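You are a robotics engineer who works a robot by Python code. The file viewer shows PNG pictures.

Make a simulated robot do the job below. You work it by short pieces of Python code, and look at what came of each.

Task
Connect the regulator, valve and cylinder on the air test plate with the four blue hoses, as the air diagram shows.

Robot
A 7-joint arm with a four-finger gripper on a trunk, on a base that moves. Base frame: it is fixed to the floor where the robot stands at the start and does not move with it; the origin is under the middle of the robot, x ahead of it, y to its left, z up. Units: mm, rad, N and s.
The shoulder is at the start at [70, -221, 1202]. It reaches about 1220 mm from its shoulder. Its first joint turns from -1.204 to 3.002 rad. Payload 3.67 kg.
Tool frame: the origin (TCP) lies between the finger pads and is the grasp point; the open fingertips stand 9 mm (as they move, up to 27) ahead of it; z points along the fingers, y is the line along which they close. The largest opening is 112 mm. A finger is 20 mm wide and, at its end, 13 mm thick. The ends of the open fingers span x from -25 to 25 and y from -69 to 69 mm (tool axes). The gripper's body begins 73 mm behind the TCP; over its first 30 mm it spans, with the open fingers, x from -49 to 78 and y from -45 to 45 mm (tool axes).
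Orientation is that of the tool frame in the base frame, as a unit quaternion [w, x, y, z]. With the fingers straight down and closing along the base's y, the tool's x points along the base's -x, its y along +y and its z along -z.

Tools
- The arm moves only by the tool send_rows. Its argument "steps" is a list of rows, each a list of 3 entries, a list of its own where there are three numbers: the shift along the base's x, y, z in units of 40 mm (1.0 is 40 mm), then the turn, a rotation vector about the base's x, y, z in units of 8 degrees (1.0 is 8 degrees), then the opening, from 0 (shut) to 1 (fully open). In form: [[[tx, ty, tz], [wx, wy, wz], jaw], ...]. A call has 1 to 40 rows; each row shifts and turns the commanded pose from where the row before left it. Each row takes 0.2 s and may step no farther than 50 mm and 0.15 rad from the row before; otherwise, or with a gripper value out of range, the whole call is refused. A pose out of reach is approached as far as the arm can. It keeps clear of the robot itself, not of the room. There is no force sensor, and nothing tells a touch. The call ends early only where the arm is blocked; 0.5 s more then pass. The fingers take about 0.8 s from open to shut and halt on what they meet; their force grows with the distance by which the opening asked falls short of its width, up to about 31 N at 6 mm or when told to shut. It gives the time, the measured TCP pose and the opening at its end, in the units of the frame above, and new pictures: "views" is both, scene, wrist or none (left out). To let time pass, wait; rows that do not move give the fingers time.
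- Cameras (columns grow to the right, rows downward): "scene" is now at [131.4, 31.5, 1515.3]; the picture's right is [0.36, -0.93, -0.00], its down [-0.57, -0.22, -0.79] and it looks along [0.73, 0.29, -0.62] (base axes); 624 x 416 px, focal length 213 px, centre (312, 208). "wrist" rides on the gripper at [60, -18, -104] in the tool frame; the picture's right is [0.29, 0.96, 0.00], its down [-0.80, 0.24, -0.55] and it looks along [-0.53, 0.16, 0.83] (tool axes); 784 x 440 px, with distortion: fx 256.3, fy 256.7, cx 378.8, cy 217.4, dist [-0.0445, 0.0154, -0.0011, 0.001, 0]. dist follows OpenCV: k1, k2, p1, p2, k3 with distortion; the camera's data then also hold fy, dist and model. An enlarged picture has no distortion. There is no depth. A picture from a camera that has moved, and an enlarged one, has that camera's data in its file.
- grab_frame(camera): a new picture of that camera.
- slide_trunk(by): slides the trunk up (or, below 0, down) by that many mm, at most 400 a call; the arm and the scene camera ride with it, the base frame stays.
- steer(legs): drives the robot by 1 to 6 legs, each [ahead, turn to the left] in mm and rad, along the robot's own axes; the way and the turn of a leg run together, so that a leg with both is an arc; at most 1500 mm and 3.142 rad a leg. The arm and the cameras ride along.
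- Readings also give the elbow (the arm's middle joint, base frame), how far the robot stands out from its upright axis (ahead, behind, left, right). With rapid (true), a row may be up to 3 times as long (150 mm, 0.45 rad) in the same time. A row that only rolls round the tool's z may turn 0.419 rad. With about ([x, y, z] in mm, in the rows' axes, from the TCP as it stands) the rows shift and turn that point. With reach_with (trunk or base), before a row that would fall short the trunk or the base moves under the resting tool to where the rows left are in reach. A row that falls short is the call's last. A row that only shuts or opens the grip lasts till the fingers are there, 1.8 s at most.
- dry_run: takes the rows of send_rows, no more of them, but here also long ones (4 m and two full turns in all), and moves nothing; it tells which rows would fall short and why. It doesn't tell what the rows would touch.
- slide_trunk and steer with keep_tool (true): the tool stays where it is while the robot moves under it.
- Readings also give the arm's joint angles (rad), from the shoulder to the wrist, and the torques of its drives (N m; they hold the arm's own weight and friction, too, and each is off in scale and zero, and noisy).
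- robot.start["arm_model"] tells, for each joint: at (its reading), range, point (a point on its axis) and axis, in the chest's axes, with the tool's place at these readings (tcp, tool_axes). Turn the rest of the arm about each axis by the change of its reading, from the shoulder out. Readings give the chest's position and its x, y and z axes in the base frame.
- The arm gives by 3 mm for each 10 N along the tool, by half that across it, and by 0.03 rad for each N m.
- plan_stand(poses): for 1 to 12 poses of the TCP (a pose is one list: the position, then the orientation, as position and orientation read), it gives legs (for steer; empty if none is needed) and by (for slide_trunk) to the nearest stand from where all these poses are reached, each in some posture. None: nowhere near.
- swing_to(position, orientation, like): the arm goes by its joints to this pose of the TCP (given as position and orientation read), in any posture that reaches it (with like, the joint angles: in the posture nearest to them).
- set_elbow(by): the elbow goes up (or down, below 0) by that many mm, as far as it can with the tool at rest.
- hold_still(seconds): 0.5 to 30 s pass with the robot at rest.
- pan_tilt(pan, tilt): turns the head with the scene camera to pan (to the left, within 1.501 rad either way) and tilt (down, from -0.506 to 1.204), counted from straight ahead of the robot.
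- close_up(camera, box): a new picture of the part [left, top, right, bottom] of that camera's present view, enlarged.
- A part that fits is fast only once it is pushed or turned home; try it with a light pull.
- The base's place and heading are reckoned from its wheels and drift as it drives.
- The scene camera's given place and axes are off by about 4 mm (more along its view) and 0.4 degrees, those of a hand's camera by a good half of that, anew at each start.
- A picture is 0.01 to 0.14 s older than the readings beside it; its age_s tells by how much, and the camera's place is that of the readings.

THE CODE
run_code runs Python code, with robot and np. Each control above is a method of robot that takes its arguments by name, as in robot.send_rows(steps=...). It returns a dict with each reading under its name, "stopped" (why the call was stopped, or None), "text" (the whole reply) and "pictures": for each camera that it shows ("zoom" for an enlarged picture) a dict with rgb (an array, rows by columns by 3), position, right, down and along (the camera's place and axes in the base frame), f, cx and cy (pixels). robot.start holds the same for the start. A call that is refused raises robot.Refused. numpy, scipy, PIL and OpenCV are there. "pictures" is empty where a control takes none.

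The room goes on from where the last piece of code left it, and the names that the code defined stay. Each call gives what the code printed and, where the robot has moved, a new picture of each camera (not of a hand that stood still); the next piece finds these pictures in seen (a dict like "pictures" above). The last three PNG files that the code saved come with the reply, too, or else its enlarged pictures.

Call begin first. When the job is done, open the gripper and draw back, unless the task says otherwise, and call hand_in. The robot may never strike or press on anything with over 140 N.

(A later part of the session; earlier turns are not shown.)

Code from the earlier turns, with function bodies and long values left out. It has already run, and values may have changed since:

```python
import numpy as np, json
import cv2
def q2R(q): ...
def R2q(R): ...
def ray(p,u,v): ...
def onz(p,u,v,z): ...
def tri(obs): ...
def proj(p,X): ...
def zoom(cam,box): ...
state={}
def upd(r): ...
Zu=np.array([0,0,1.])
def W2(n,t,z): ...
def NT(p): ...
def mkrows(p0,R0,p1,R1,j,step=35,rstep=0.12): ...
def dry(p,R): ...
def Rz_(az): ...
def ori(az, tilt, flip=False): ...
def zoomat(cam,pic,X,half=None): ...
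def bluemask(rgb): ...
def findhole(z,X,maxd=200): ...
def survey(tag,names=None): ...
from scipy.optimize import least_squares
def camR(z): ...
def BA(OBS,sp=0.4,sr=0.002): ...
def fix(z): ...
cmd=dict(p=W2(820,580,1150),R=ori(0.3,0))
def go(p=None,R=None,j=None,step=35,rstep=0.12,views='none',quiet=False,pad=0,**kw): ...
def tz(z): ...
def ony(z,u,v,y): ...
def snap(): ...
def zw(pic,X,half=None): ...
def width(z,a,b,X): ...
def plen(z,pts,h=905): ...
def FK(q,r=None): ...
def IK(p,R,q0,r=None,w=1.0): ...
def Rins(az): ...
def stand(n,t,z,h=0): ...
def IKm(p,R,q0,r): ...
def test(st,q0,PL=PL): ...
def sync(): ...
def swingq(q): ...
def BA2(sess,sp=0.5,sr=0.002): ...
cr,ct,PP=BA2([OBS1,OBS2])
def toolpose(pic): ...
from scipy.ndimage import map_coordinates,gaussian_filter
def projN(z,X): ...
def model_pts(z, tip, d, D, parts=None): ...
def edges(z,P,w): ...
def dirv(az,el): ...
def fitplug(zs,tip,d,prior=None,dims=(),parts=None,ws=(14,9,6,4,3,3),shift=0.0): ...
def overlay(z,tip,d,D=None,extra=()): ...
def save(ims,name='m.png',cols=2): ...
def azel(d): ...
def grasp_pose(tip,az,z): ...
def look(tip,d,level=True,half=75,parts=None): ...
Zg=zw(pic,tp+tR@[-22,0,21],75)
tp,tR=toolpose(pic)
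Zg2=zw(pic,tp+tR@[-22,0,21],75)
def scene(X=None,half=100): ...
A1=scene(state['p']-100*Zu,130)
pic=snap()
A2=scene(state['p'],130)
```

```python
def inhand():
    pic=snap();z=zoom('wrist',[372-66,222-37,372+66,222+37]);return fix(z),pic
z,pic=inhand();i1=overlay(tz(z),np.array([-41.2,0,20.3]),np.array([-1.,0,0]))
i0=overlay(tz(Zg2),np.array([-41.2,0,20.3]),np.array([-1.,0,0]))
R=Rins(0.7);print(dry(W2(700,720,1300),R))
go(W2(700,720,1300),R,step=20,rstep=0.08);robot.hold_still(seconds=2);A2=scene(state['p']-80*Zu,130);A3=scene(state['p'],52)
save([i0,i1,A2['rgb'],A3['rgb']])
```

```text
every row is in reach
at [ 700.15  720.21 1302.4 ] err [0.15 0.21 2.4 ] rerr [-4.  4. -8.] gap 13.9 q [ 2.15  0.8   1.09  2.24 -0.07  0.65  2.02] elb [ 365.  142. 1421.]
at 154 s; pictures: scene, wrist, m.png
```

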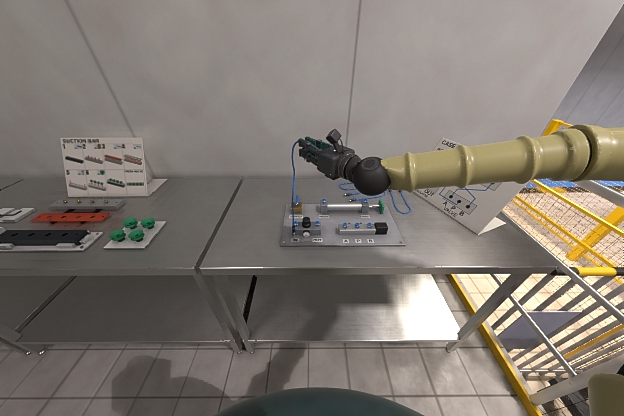

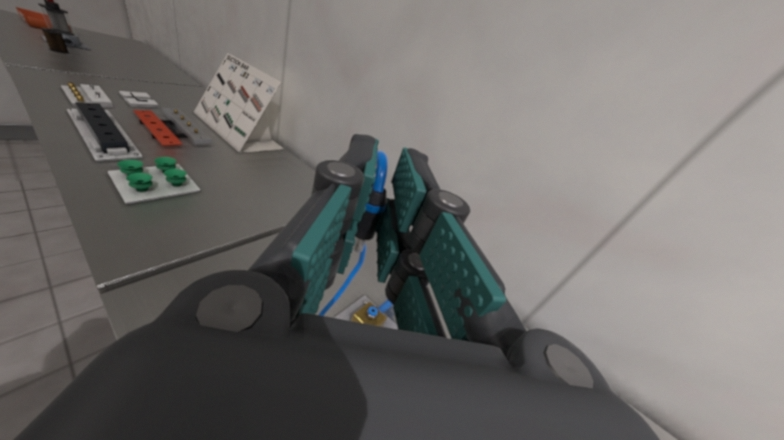

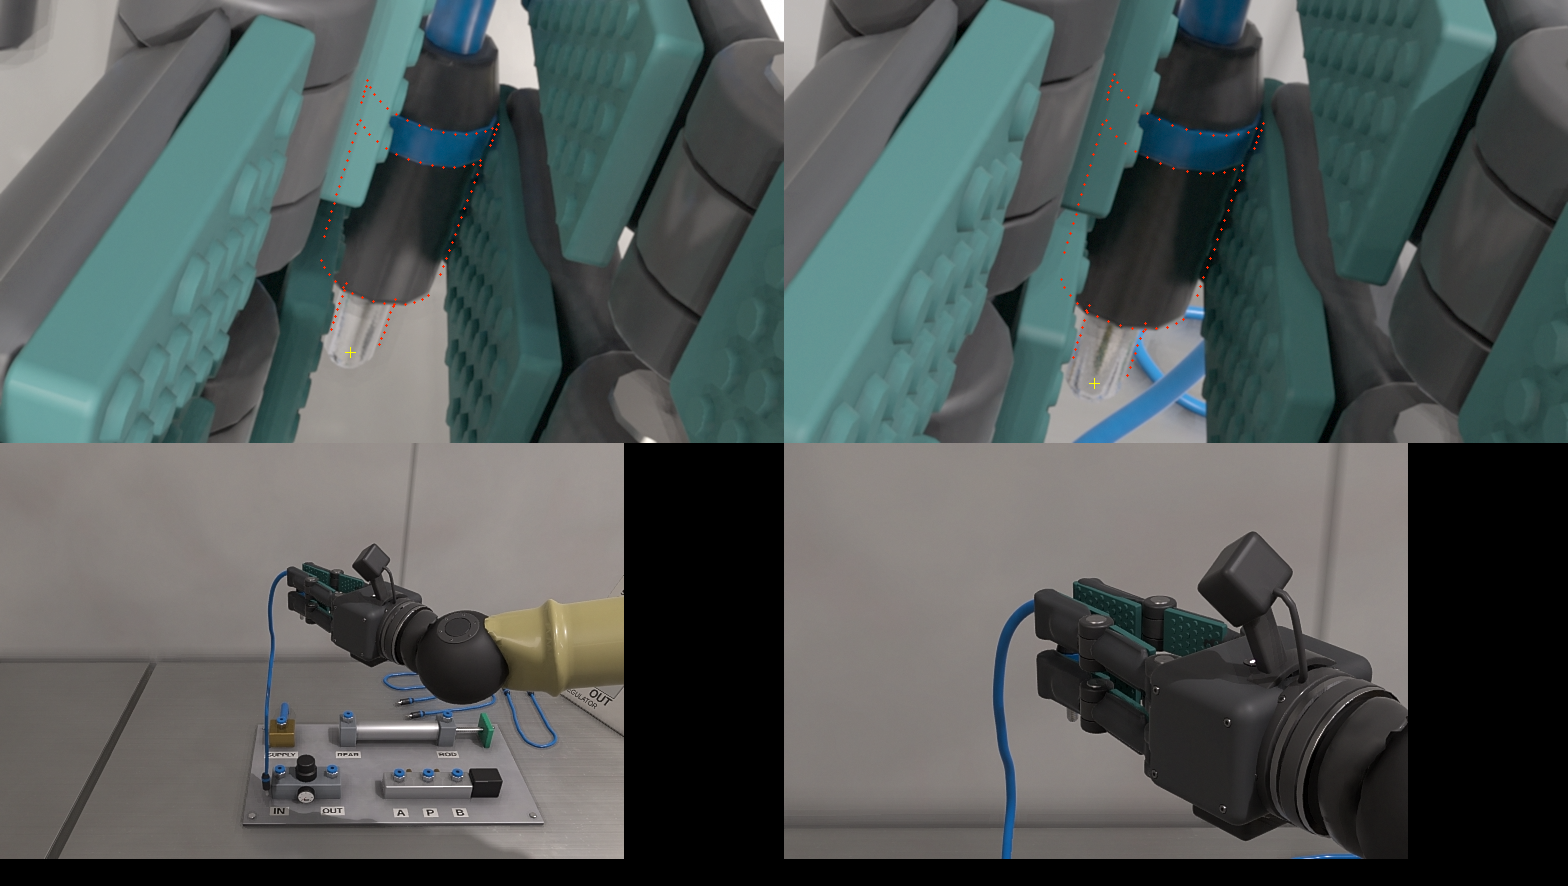

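```python
go(W2(700,720,1360),step=20)
R=Rins(0.15);print(dry(W2(800,330,1330),R))
go(W2(800,330,1340),R,step=20,rstep=0.06);robot.hold_still(seconds=3);A2=scene(W2(830,400,1100),130)
pic=snap()
save([A2['rgb']])
```

```text
at [ 700.88  719.13 1360.9 ] err [ 0.88 -0.87  0.9 ] rerr [-1.  1.  2.] gap 13.9 q [2.26 0.8  1.09 2.2  0.05 0.58 1.99] elb [ 346.  145. 1456.]
every row is in reach
at [ 801.63  327.44 1341.9 ] err [ 1.63 -2.56  1.9 ] rerr [ 3.  0. -4.] gap 13.9 q [2.46 1.2  0.77 2.03 0.14 0.55 1.73] elb [ 190.   23. 1371.]
at 168 s; pictures: scene, wrist, m.png
```

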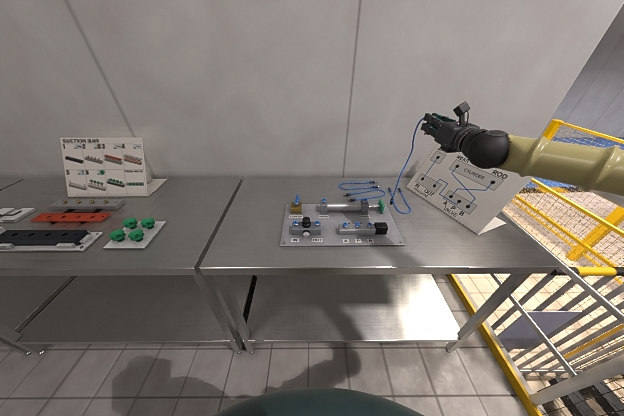

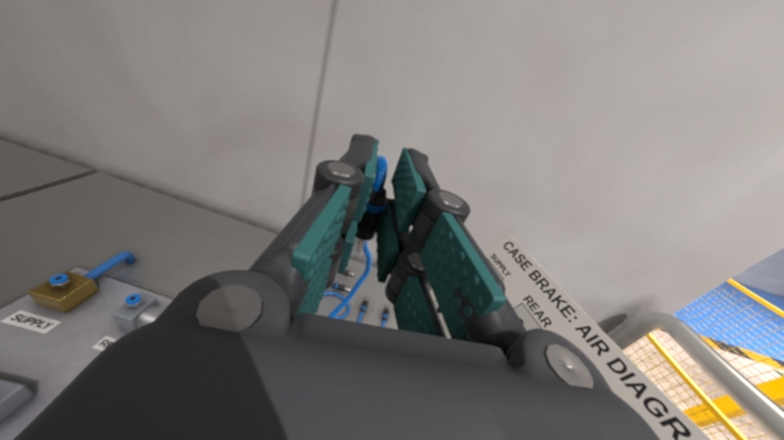

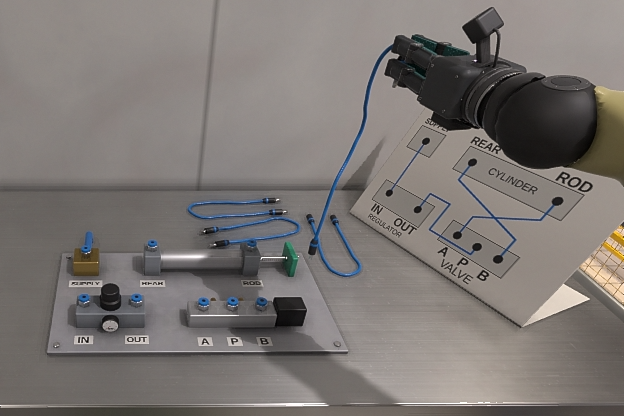

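```python
for zz in(960,980,1000,1020): print(NT(onz(A2,311,257,zz)))
p0=state['p'].copy()
go(W2(800,480,1340),step=20);robot.hold_still(seconds=4);B2=scene(W2(830,400,1100),130)
Bs=dict(B2);Bs['position']=B2['position']-(state['p']-p0)
save([B2['rgb']])
```

```text
[883.48 354.81 960.  ]
[856.57 367.29 980.  ]
[ 829.66  379.77 1000.  ]
[ 802.75  392.26 1020.  ]
at [ 800.49  479.29 1340.6 ] err [ 0.49 -0.71  0.6 ] rerr [ 1.  0. -3.] gap 13.9 q [2.37 0.95 0.86 2.11 0.15 0.83 1.88] elb [ 279.   82. 1434.]
at 175 s; pictures: scene, wrist, m.png
```

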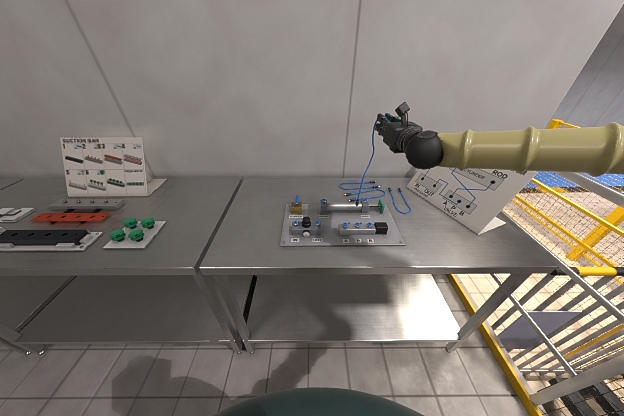

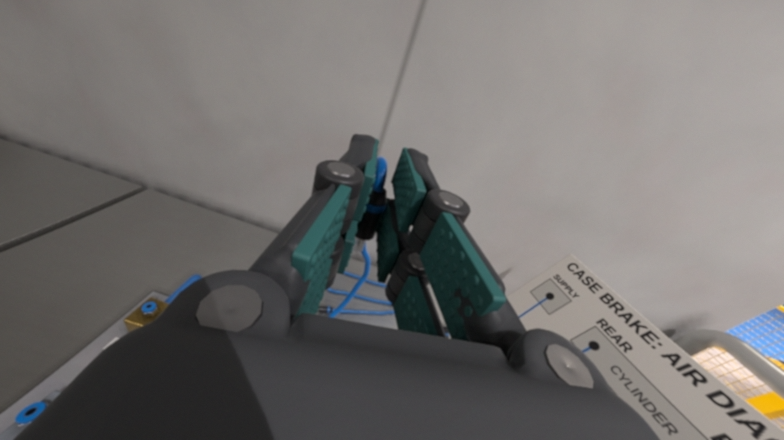

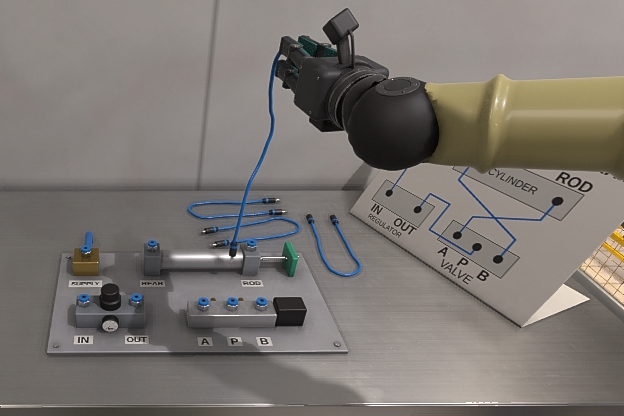

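```python
X,res=tri([(A2,312,251),(Bs,232,252)]);print(NT(X),res,NT(X-p0))
off=NT(X-p0)
go(W2(845-off[0],395-off[1],1340),step=15);robot.hold_still(seconds=2)
zt=908-off[2]+8
go(W2(845-off[0],395-off[1],zt),step=10);ims=[scene(W2(830,500,1050),110)['rgb']]
go(W2(820,450,zt-55),step=8);ims.append(scene(W2(830,500,1050),110)['rgb'])
save(ims)
```

```text
[893.86 351.31 966.85] [0.29, 0.29] [  91.93   24.31 -374.95]
at [ 753.5   368.81 1339.2 ] err [ 0.43 -1.88 -0.8 ] rerr [ 1.  0. -3.] gap 13.9 q [2.5  1.22 0.77 2.17 0.18 0.67 1.71] elb [ 179.   16. 1369.]
at [ 753.17  370.38 1292.3 ] err [ 0.1  -0.31  1.35] rerr [ 1.  0. -0.] gap 13.9 q [2.4  1.24 0.78 2.19 0.04 0.69 1.78] elb [ 186.   10. 1347.]
at [ 820.2   448.86 1235.3 ] err [ 0.2  -1.14 -0.65] rerr [ 2. -1. -3.] gap 13.9 q [ 2.17  1.01  0.87  2.09 -0.1   0.83  1.98] elb [ 297.   67. 1372.]
at 186 s; pictures: scene, wrist, m.png
```

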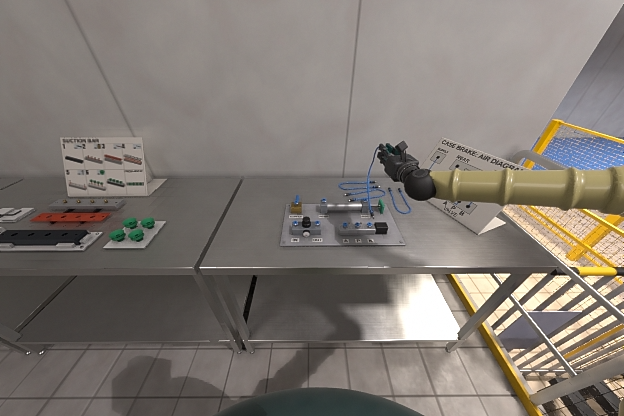

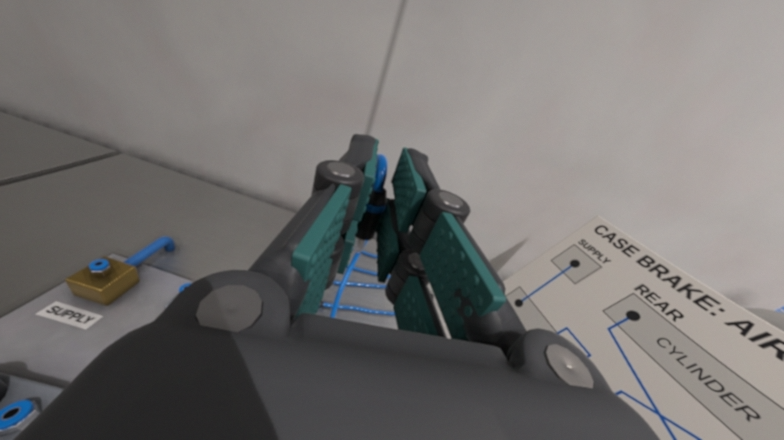

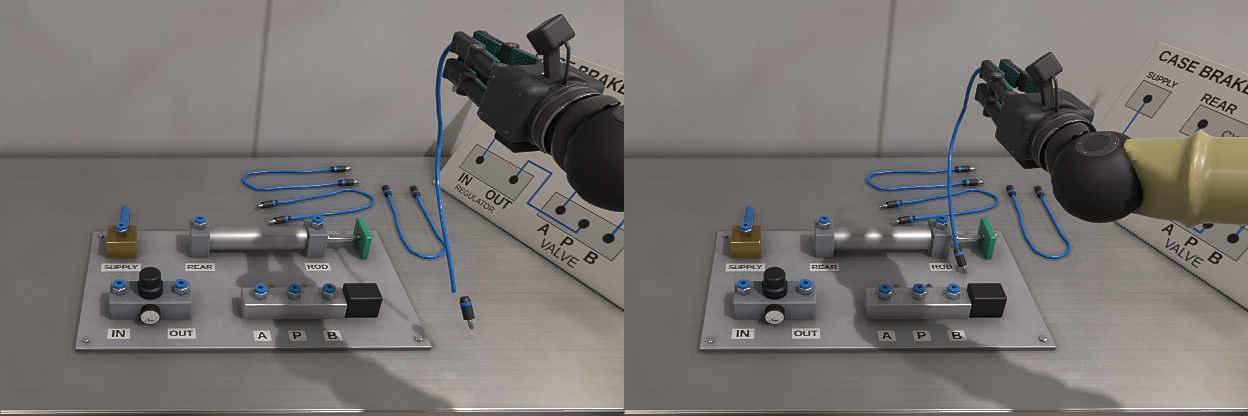

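```python
HT=np.array([-41.2,0,20.3])
def tcp_for(k,R,h): return PP[k]+h*Zu-R@HT
R=Rins(0.15)
go(W2(830,550,1150),step=8);ims=[scene(W2(830,550,1020),100)['rgb']]
go(tcp_for('REAR',R,50),step=8);pic=snap();ims.append(scene(W2(830,550,1020),100)['rgb'])
save(ims)
```

```text
at [ 830.27  550.24 1148.5 ] err [ 0.27  0.24 -1.5 ] rerr [ 3. -2. -2.] gap 13.9 q [ 1.98  0.8   0.91  2.06 -0.18  1.05  2.09] elb [ 396.  140. 1351.]
at [ 897.92  647.34 1063.2 ] err [ 0.31 -2.05 -1.47] rerr [ 0. -1. -4.] gap 13.9 q [ 1.8   0.55  0.95  1.83 -0.21  1.12  2.17] elb [ 488.  246. 1302.]
at 195 s; pictures: scene, wrist, m.png
```

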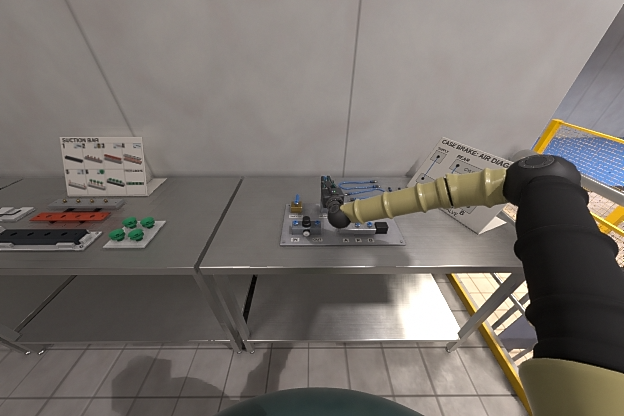

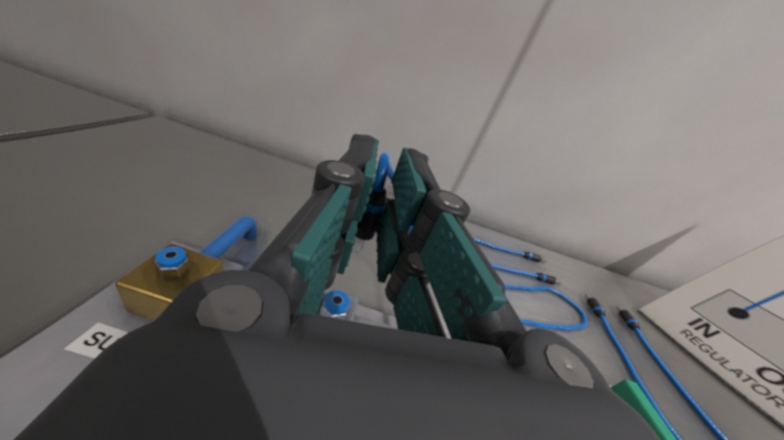

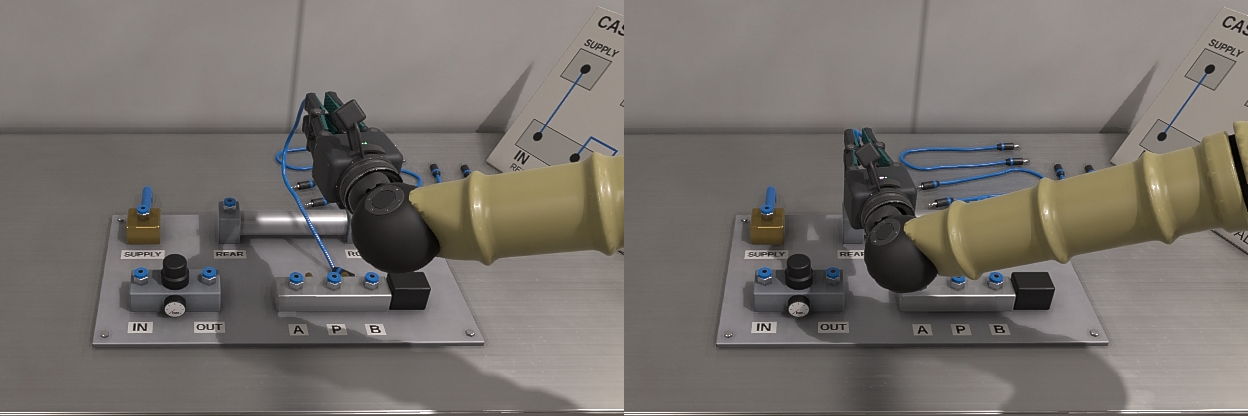

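```python
def portview(k,verbose=True):
    pic=snap();tp,tR=toolpose(pic);X=PP[k];tipw=tp+tR@HT
    h=(tipw-X)[2]
    z=zw(pic,X+min(h,25)*0.4*Zu)
    e=findhole(z,X,60)
    im=overlay(tz(z),HT,HD);u,v=proj(z,X);cv2.drawMarker(im,(int(u),int(v)),(0,255,0),cv2.MARKER_CROSS,10,1)
    out=dict(z=z,im=im,tp=tp,tR=tR,cmd=cmd['p'].copy(),tipw=tipw,e=e,h=h)
    s=f'{k} h={h:.1f} tip-port(reading) {NT(tipw-X)} tool-cmd {NT(tp-cmd["p"])}'
    if e:
        o,d=ray(z,*e[0]);Y=o+d*((X-o)@d);out['Y']=Y;out['d']=d
        cv2.ellipse(im,e,(0,255,255),1)
        s+=f' | by picture {NT(tipw-Y)}'
    if verbose:print(s)
    return out
HD=np.array([-1.,0,0])
vs=[portview('REAR')]
for h in(30,20,12):
    go(tcp_for('REAR',R,h),step=6,quiet=True);vs.append(portview('REAR'))
save([v['im'] for v in vs])
```

```text
REAR h=50.2 tip-port(reading) [-0.6  -2.32 50.21] tool-cmd [-0.59 -2.33  0.21] | by picture [ 0.08 -2.99 50.73]
REAR h=28.6 tip-port(reading) [ 0.41 -2.33 28.56] tool-cmd [ 0.34 -2.33 -1.48] | by picture [ 0.75 -3.2  28.84]
REAR h=19.4 tip-port(reading) [ 1.34 -3.06 19.39] tool-cmd [ 1.32 -3.04 -0.61]
REAR h=10.1 tip-port(reading) [ 0.09 -1.94 10.06] tool-cmd [ 0.08 -1.98 -1.95]
at 200 s; pictures: scene, wrist, m.png
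```

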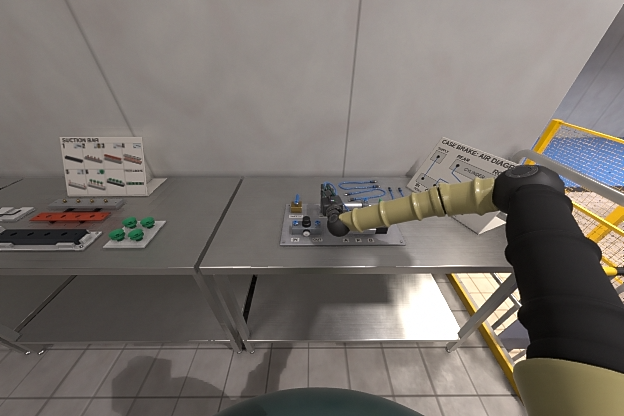

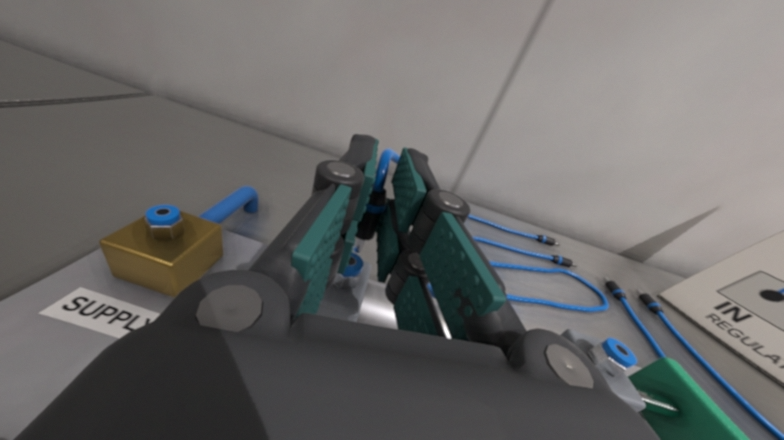

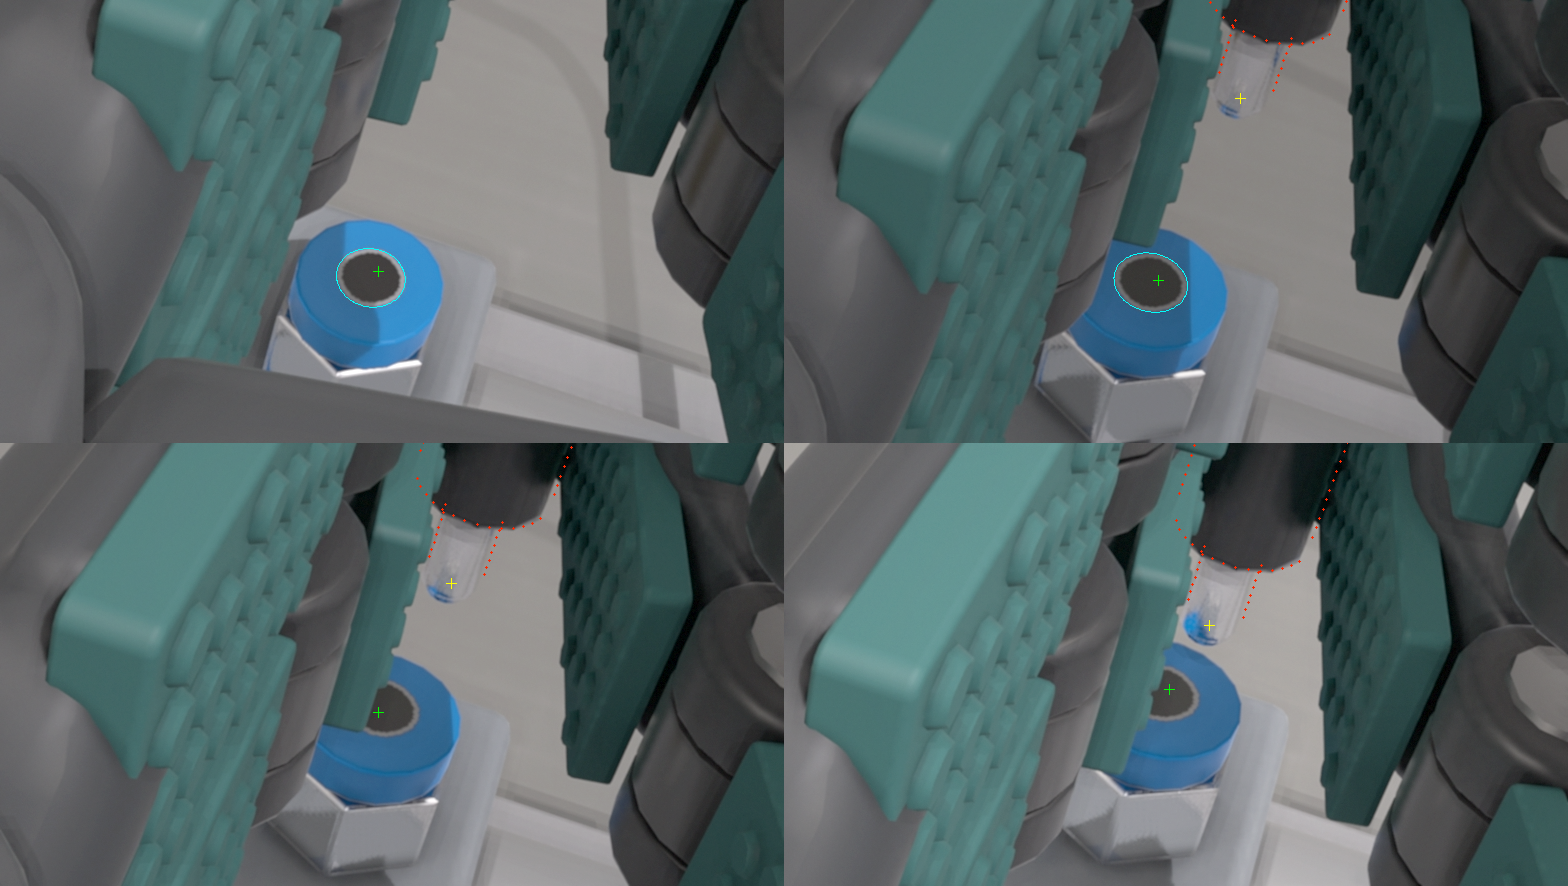

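```python
def holefit(z,X,rh=None):
    X=np.array(X,float);a=z['rgb'].astype(float);B=(a[...,2]-a[...,0])/(a[...,2]+a[...,0]+10);Gn=(a[...,1]-a[...,0])/(a[...,1]+a[...,0]+10);Bg=(a[...,2]-a[...,1])/(a[...,2]+a[...,1]+10)
    sm=lambda I,P:map_coordinates(I,[P[:,1]-.5,P[:,0]-.5],order=1,mode='nearest')
    for it in range(3):
        pts=[]
        for an in np.linspace(0,2*np.pi,72,endpoint=False):
            u=np.array([np.cos(an),np.sin(an),0]);rs=np.arange(1.5,7.5,0.05);P=projN(z,X+rs[:,None]*u);b=sm(B,P);isb=(b>0.33)&(sm(Bg,P)>0.08)
            if isb[0] or not isb.any():continue
            i=isb.argmax()
            if i<16 or not isb[i:i+14].all():continue
            if sm(Gn,P[i-16:i-6]).max()>0.12 or sm(a[...,1],P[i-16:i-15])[0]>0.8*sm(a[...,1],P[i-6:i-5])[0]+5:continue
            pts.append((X+rs[i]*u)[:2])
        if len(pts)<14:return None
        pts=np.array(pts)
        s=least_squares(lambda x:np.r_[np.linalg.norm(pts-x[:2],axis=1)-x[2],(x[2]-(rh or 4.25))*(10 if rh else 0.1)],np.r_[X[:2],4.25],loss='cauchy',f_scale=0.1);X[:2]=s.x[:2]
    return X,s.x[2],len(pts)
for v in vs: 
    h_=holefit(v['z'],PP['REAR']);print(h_ and (NT(h_[0]-PP['REAR']),h_[1:]))
def portview(k,verbose=True):
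    pic=snap();tp,tR=toolpose(pic);X=PP[k];tipw=tp+tR@HT
    h=(tipw-X)[2]
    z=zw(pic,X+max(8,min(h,25)*0.45)*Zu)
    im=overlay(tz(z),HT,HD)
    out=dict(z=z,im=im,tp=tp,tR=tR,cmd=cmd['p'].copy(),tipw=tipw,h=h)
    s=f'{k} h={h:.1f} tip-port(reading) {NT(tipw-X)} tool-cmd {NT(tp-cmd["p"])}'
    e=findhole(z,X,70);X0=onz(z,*e[0],X[2]) if e else X
    hf=holefit(z,X0,4.25) if h>1 else None
    if hf:
        o=z['position'];d=hf[0]-o;d/=np.linalg.norm(d);Y=o+d*((X-o)@d);out['Y']=Y;out['d']=d
        for an in np.linspace(0,6.28,24):
            u,v=proj(z,hf[0]+4.25*np.array([np.cos(an),np.sin(an),0]));cv2.circle(im,(int(u),int(v)),1,(0,255,255),-1)
        s+=f' | by picture {NT(tipw-Y)} n={hf[2]}'
    if verbose:print(s,'tq',np.array(state['r']['joint torques']))
    return out
corr=W2(-0.4,2.9,1.0);vs=[]
for h in(12,7,3):
    go(tcp_for('REAR',R,h)+corr,step=6,quiet=True);vs.append(portview('REAR'))
save([v['im'] for v in vs])
```

```text
(array([-1.05,  0.58,  0.  ]), (np.float64(4.252202943409086), 72))
(array([-0.56,  0.78,  0.  ]), (np.float64(4.257222903820945), 72))
(array([ 0.93, -0.01,  0.  ]), (np.float64(4.380607758123836), 39))
(array([-0.76,  0.87,  0.  ]), (np.float64(4.3484034292251375), 38))
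REAR h=10.7 tip-port(reading) [-1.22  1.65 10.7 ] tool-cmd [-0.81 -1.25 -2.29] | by picture [-0.58  0.74 11.39] n=57 tq [48.26 -1.68 17.67 -2.38 -1.14  0.98 -0.09]
REAR h=6.8 tip-port(reading) [-0.27  0.41  6.8 ] tool-cmd [ 0.11 -2.5  -1.21] | by picture [-0.32  0.91  6.74] n=47 tq [47.65 -1.85 17.74 -2.49 -1.28  0.98 -0.01]
REAR h=3.9 tip-port(reading) [0.57 0.25 3.95] tool-cmd [ 0.94 -2.61 -0.07] | by picture [0.05 0.5  3.34] n=26 tq [48.47 -2.13 17.87 -3.41 -1.29  0.97 -0.05]
at 203 s; pictures: scene, wrist, m.png
```

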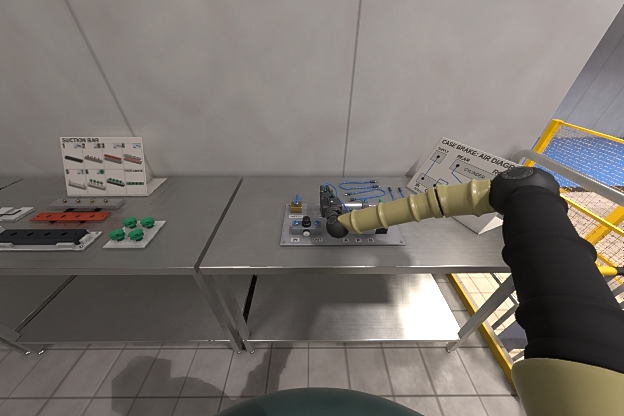

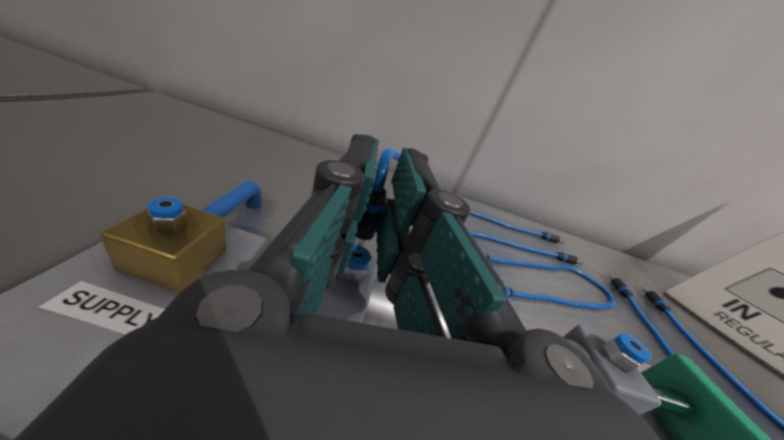

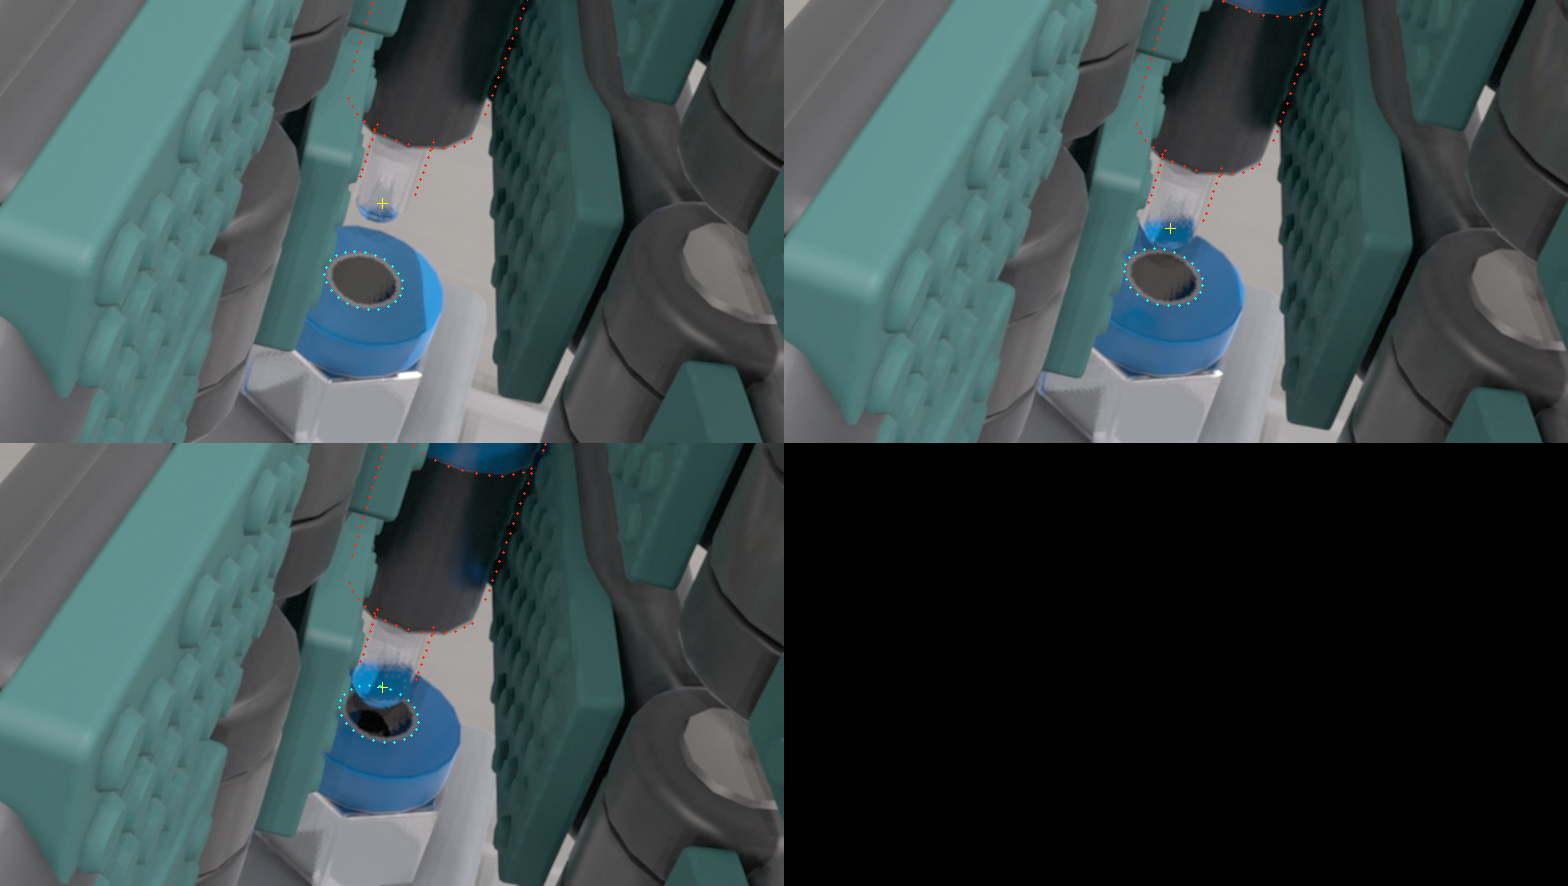

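```python
corr=W2(-0.2,2.1,1.0);vs=[]
for h in(2,-2,-6,-10):
    go(tcp_for('REAR',R,h)+corr,step=2,quiet=True);vs.append(portview('REAR'))
    if vs[-1]['h']-h>3:break
save([v['im'] for v in vs])
```

```text
REAR h=1.2 tip-port(reading) [0.38 1.14 1.24] tool-cmd [ 0.58 -0.88 -1.76] | by picture [0.67 0.07 1.58] n=20 tq [47.95 -1.92 18.07 -2.66 -1.34  0.96 -0.04]
REAR h=-1.1 tip-port(reading) [ 0.53  0.98 -1.06] tool-cmd [ 0.63 -1.17 -0.11] tq [48.37 -2.82 17.74 -2.73 -1.16  0.99  0.02]
REAR h=-3.5 tip-port(reading) [ 1.03  0.16 -3.52] tool-cmd [ 0.96 -1.98  1.34] tq [45.08 -2.25 15.93 -1.41 -0.46  0.17 -0.07]
REAR h=-7.3 tip-port(reading) [-0.51  1.1  -7.33] tool-cmd [-0.6  -0.89  1.54] tq [43.73 -4.56 14.41  0.32 -0.36 -0.38  0.04]
at 207 s; pictures: scene, wrist, m.png
```

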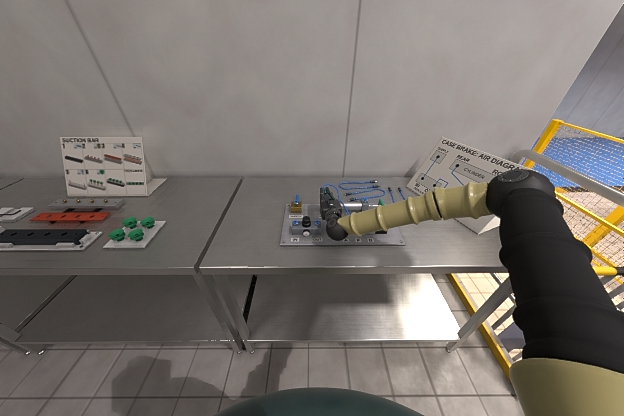

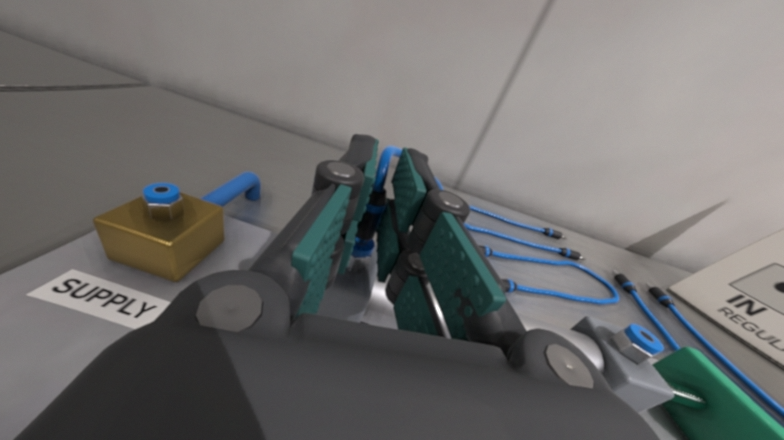

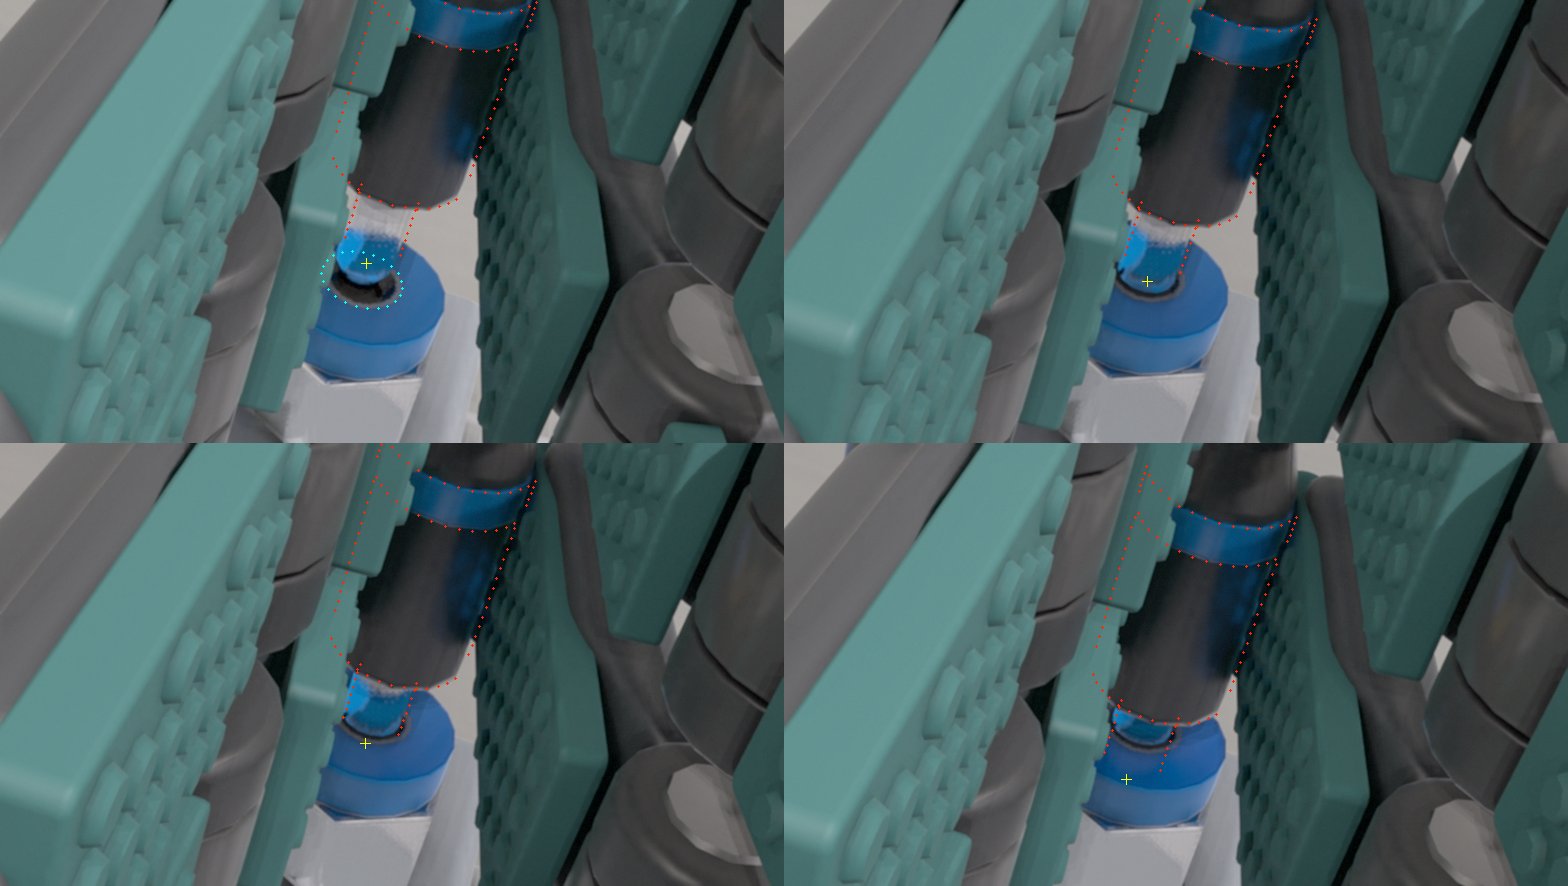

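```python
def force(tq0):
    q=state['q'].astype(float);X=lambda q:(lambda a:a[0]+a[1]@HT)(FK(q))
    J=np.array([(X(q+1e-4*np.eye(7)[i])-X(q))/1e-4/1000 for i in range(7)])
    w=np.array([.3,.3,.4,.5,1,1,1]);dt=np.array(state['r']['joint torques'])-tq0
    return NT(np.linalg.lstsq(J*w[:,None],dt*w,rcond=None)[0])
tq0=np.array([48.1,-2,17.9,-2.8,-1.3,0.97,-0.04]);print(force(tq0))
vs=[]
for h in(-13,-16,-18,-20):
    go(tcp_for('REAR',R,h)+corr,step=2,quiet=True);vs.append(portview('REAR'));F=force(tq0);print('  F',F)
    if F[2]<-32:break
save([v['im'] for v in vs])
```

```text
[-3.25  1.79 -5.39]
REAR h=-7.9 tip-port(reading) [ 0.94 -1.18 -7.86] tool-cmd [ 0.71 -3.11  3.94] tq [40.08 -4.97 12.59  0.5   0.37 -1.07  0.11]
  F [-1.66  2.58 -9.76]
REAR h=-12.2 tip-port(reading) [  0.62   0.84 -12.17] tool-cmd [ 0.36 -1.18  2.61] tq [40.34 -5.16 13.02  0.65  0.1  -0.89  0.13]
  F [-2.36  2.58 -8.83]
REAR h=-14.2 tip-port(reading) [ -0.23   0.93 -14.25] tool-cmd [-0.44 -0.98  2.56] tq [39.7  -4.19 12.33  0.77  0.26 -1.03  0.04]
  F [-2.98  1.85 -9.51]
REAR h=-13.6 tip-port(reading) [  0.15   0.59 -13.55] tool-cmd [-0.18 -1.42  5.19] tq [36.92 -4.89 10.65  0.19  0.87 -1.51  0.02]
  F [  0.     2.68 -13.45]
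at 212 s; pictures: scene, wrist, m.png
```

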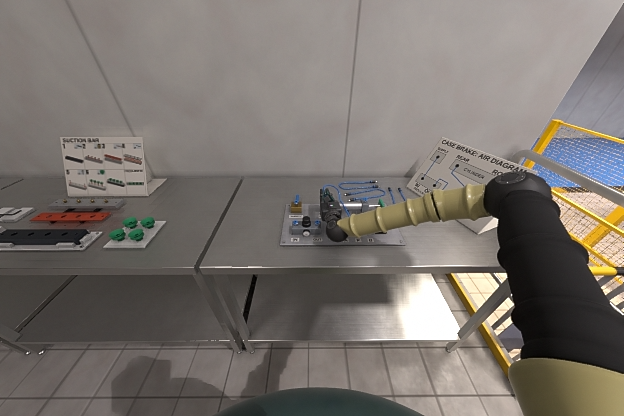

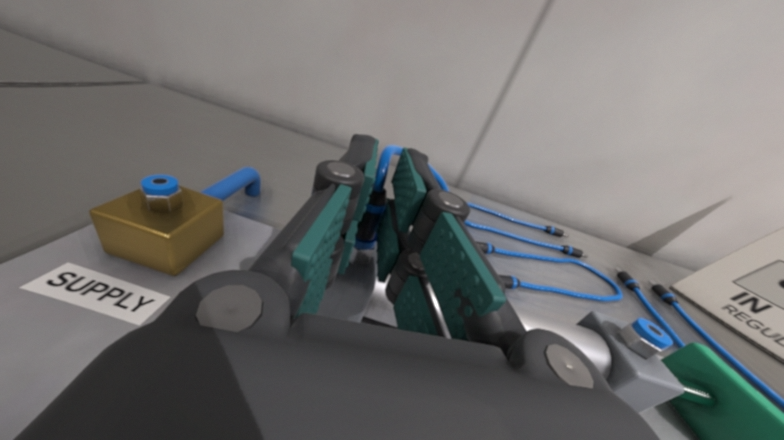

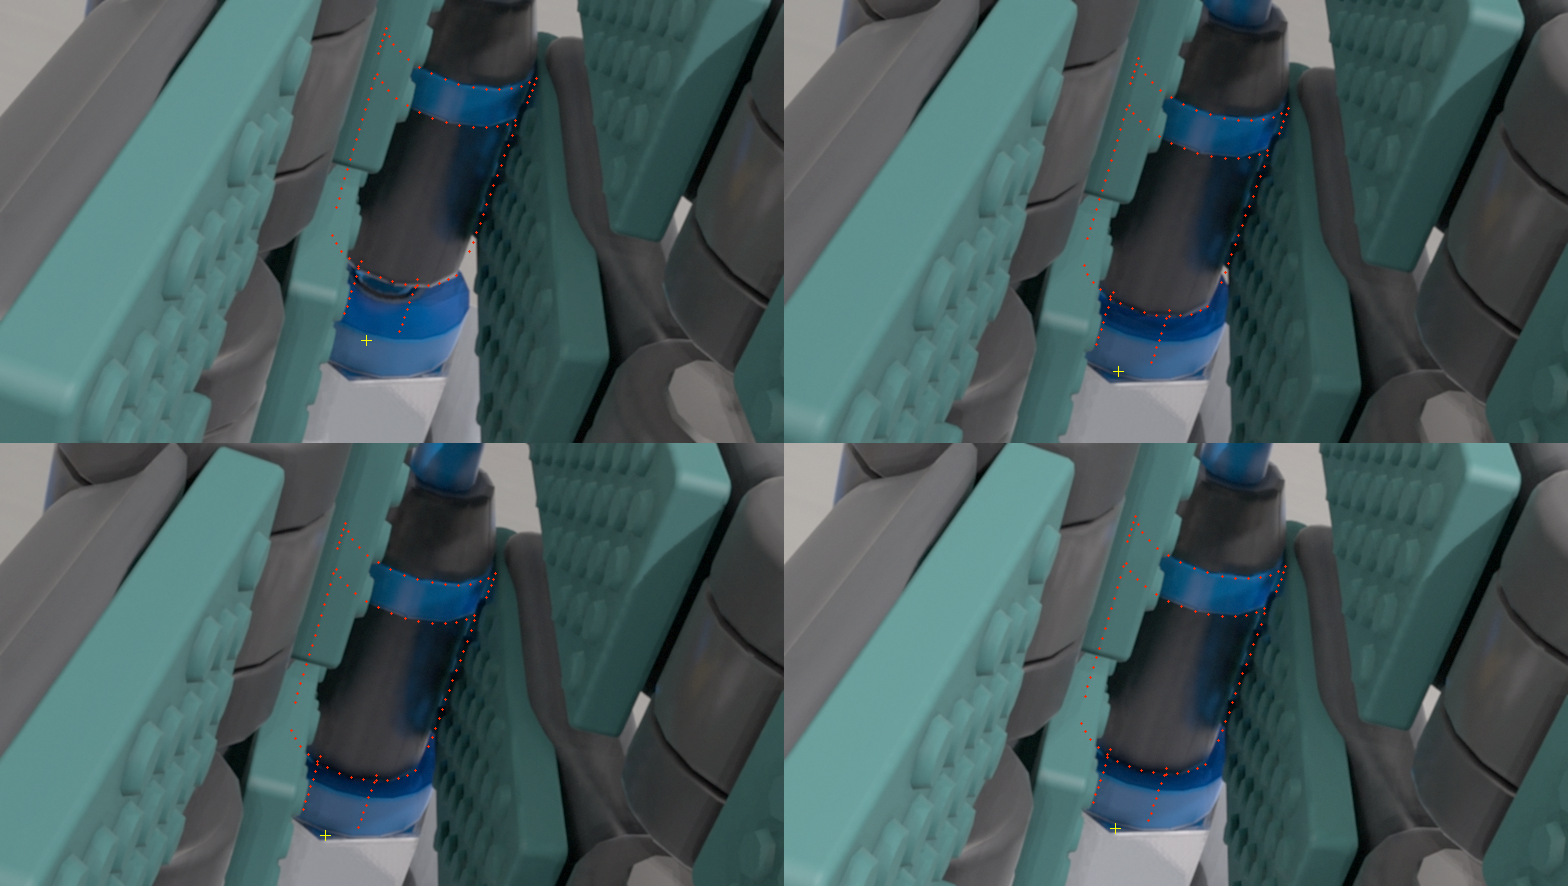

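```python
vs=[]
for h in(-23,-14,-11,-9):
    go(tcp_for('REAR',R,h)+corr,step=2,quiet=True);vs.append(portview('REAR'));F=force(tq0);print('  F',F)
go(tcp_for('REAR',R,-14)+corr,step=2)
save([v['im'] for v in vs])
```

```text
REAR h=-14.5 tip-port(reading) [  0.46   0.64 -14.46] tool-cmd [-0.25 -1.56  7.07] tq [32.06 -4.73  6.64  1.55  2.13 -1.87 -0.05]
  F [ -3.03   0.81 -18.35]
REAR h=-12.1 tip-port(reading) [  0.91   1.14 -12.1 ] tool-cmd [ 0.99 -0.93  0.84] tq [47.61 -3.5  17.18 -0.78 -1.22  0.31  0.12]
  F [-2.65  1.38 -0.81]
REAR h=-12.4 tip-port(reading) [ -0.73   0.18 -12.43] tool-cmd [-0.27 -2.06 -2.32] tq [55.9  -0.11 22.84 -4.07 -2.76  2.38 -0.02]
  F [-1.23 -1.52  9.26]
REAR h=-10.2 tip-port(reading) [ -0.61  -0.4  -10.2 ] tool-cmd [-0.14 -2.43 -2.07] tq [57.18 -1.32 23.66 -4.46 -3.13  2.31  0.1 ]
  F [0.62 0.04 9.94]
at [ 896.37  649.88 1002.6 ] err [-1.04 -1.61  0.93] rerr [ 3. -1. -2.] gap 13.9 q [ 1.71  0.53  0.94  1.78 -0.29  1.15  2.21] elb [ 500.  256. 1263.]
at 217 s; pictures: scene, wrist, m.png
```

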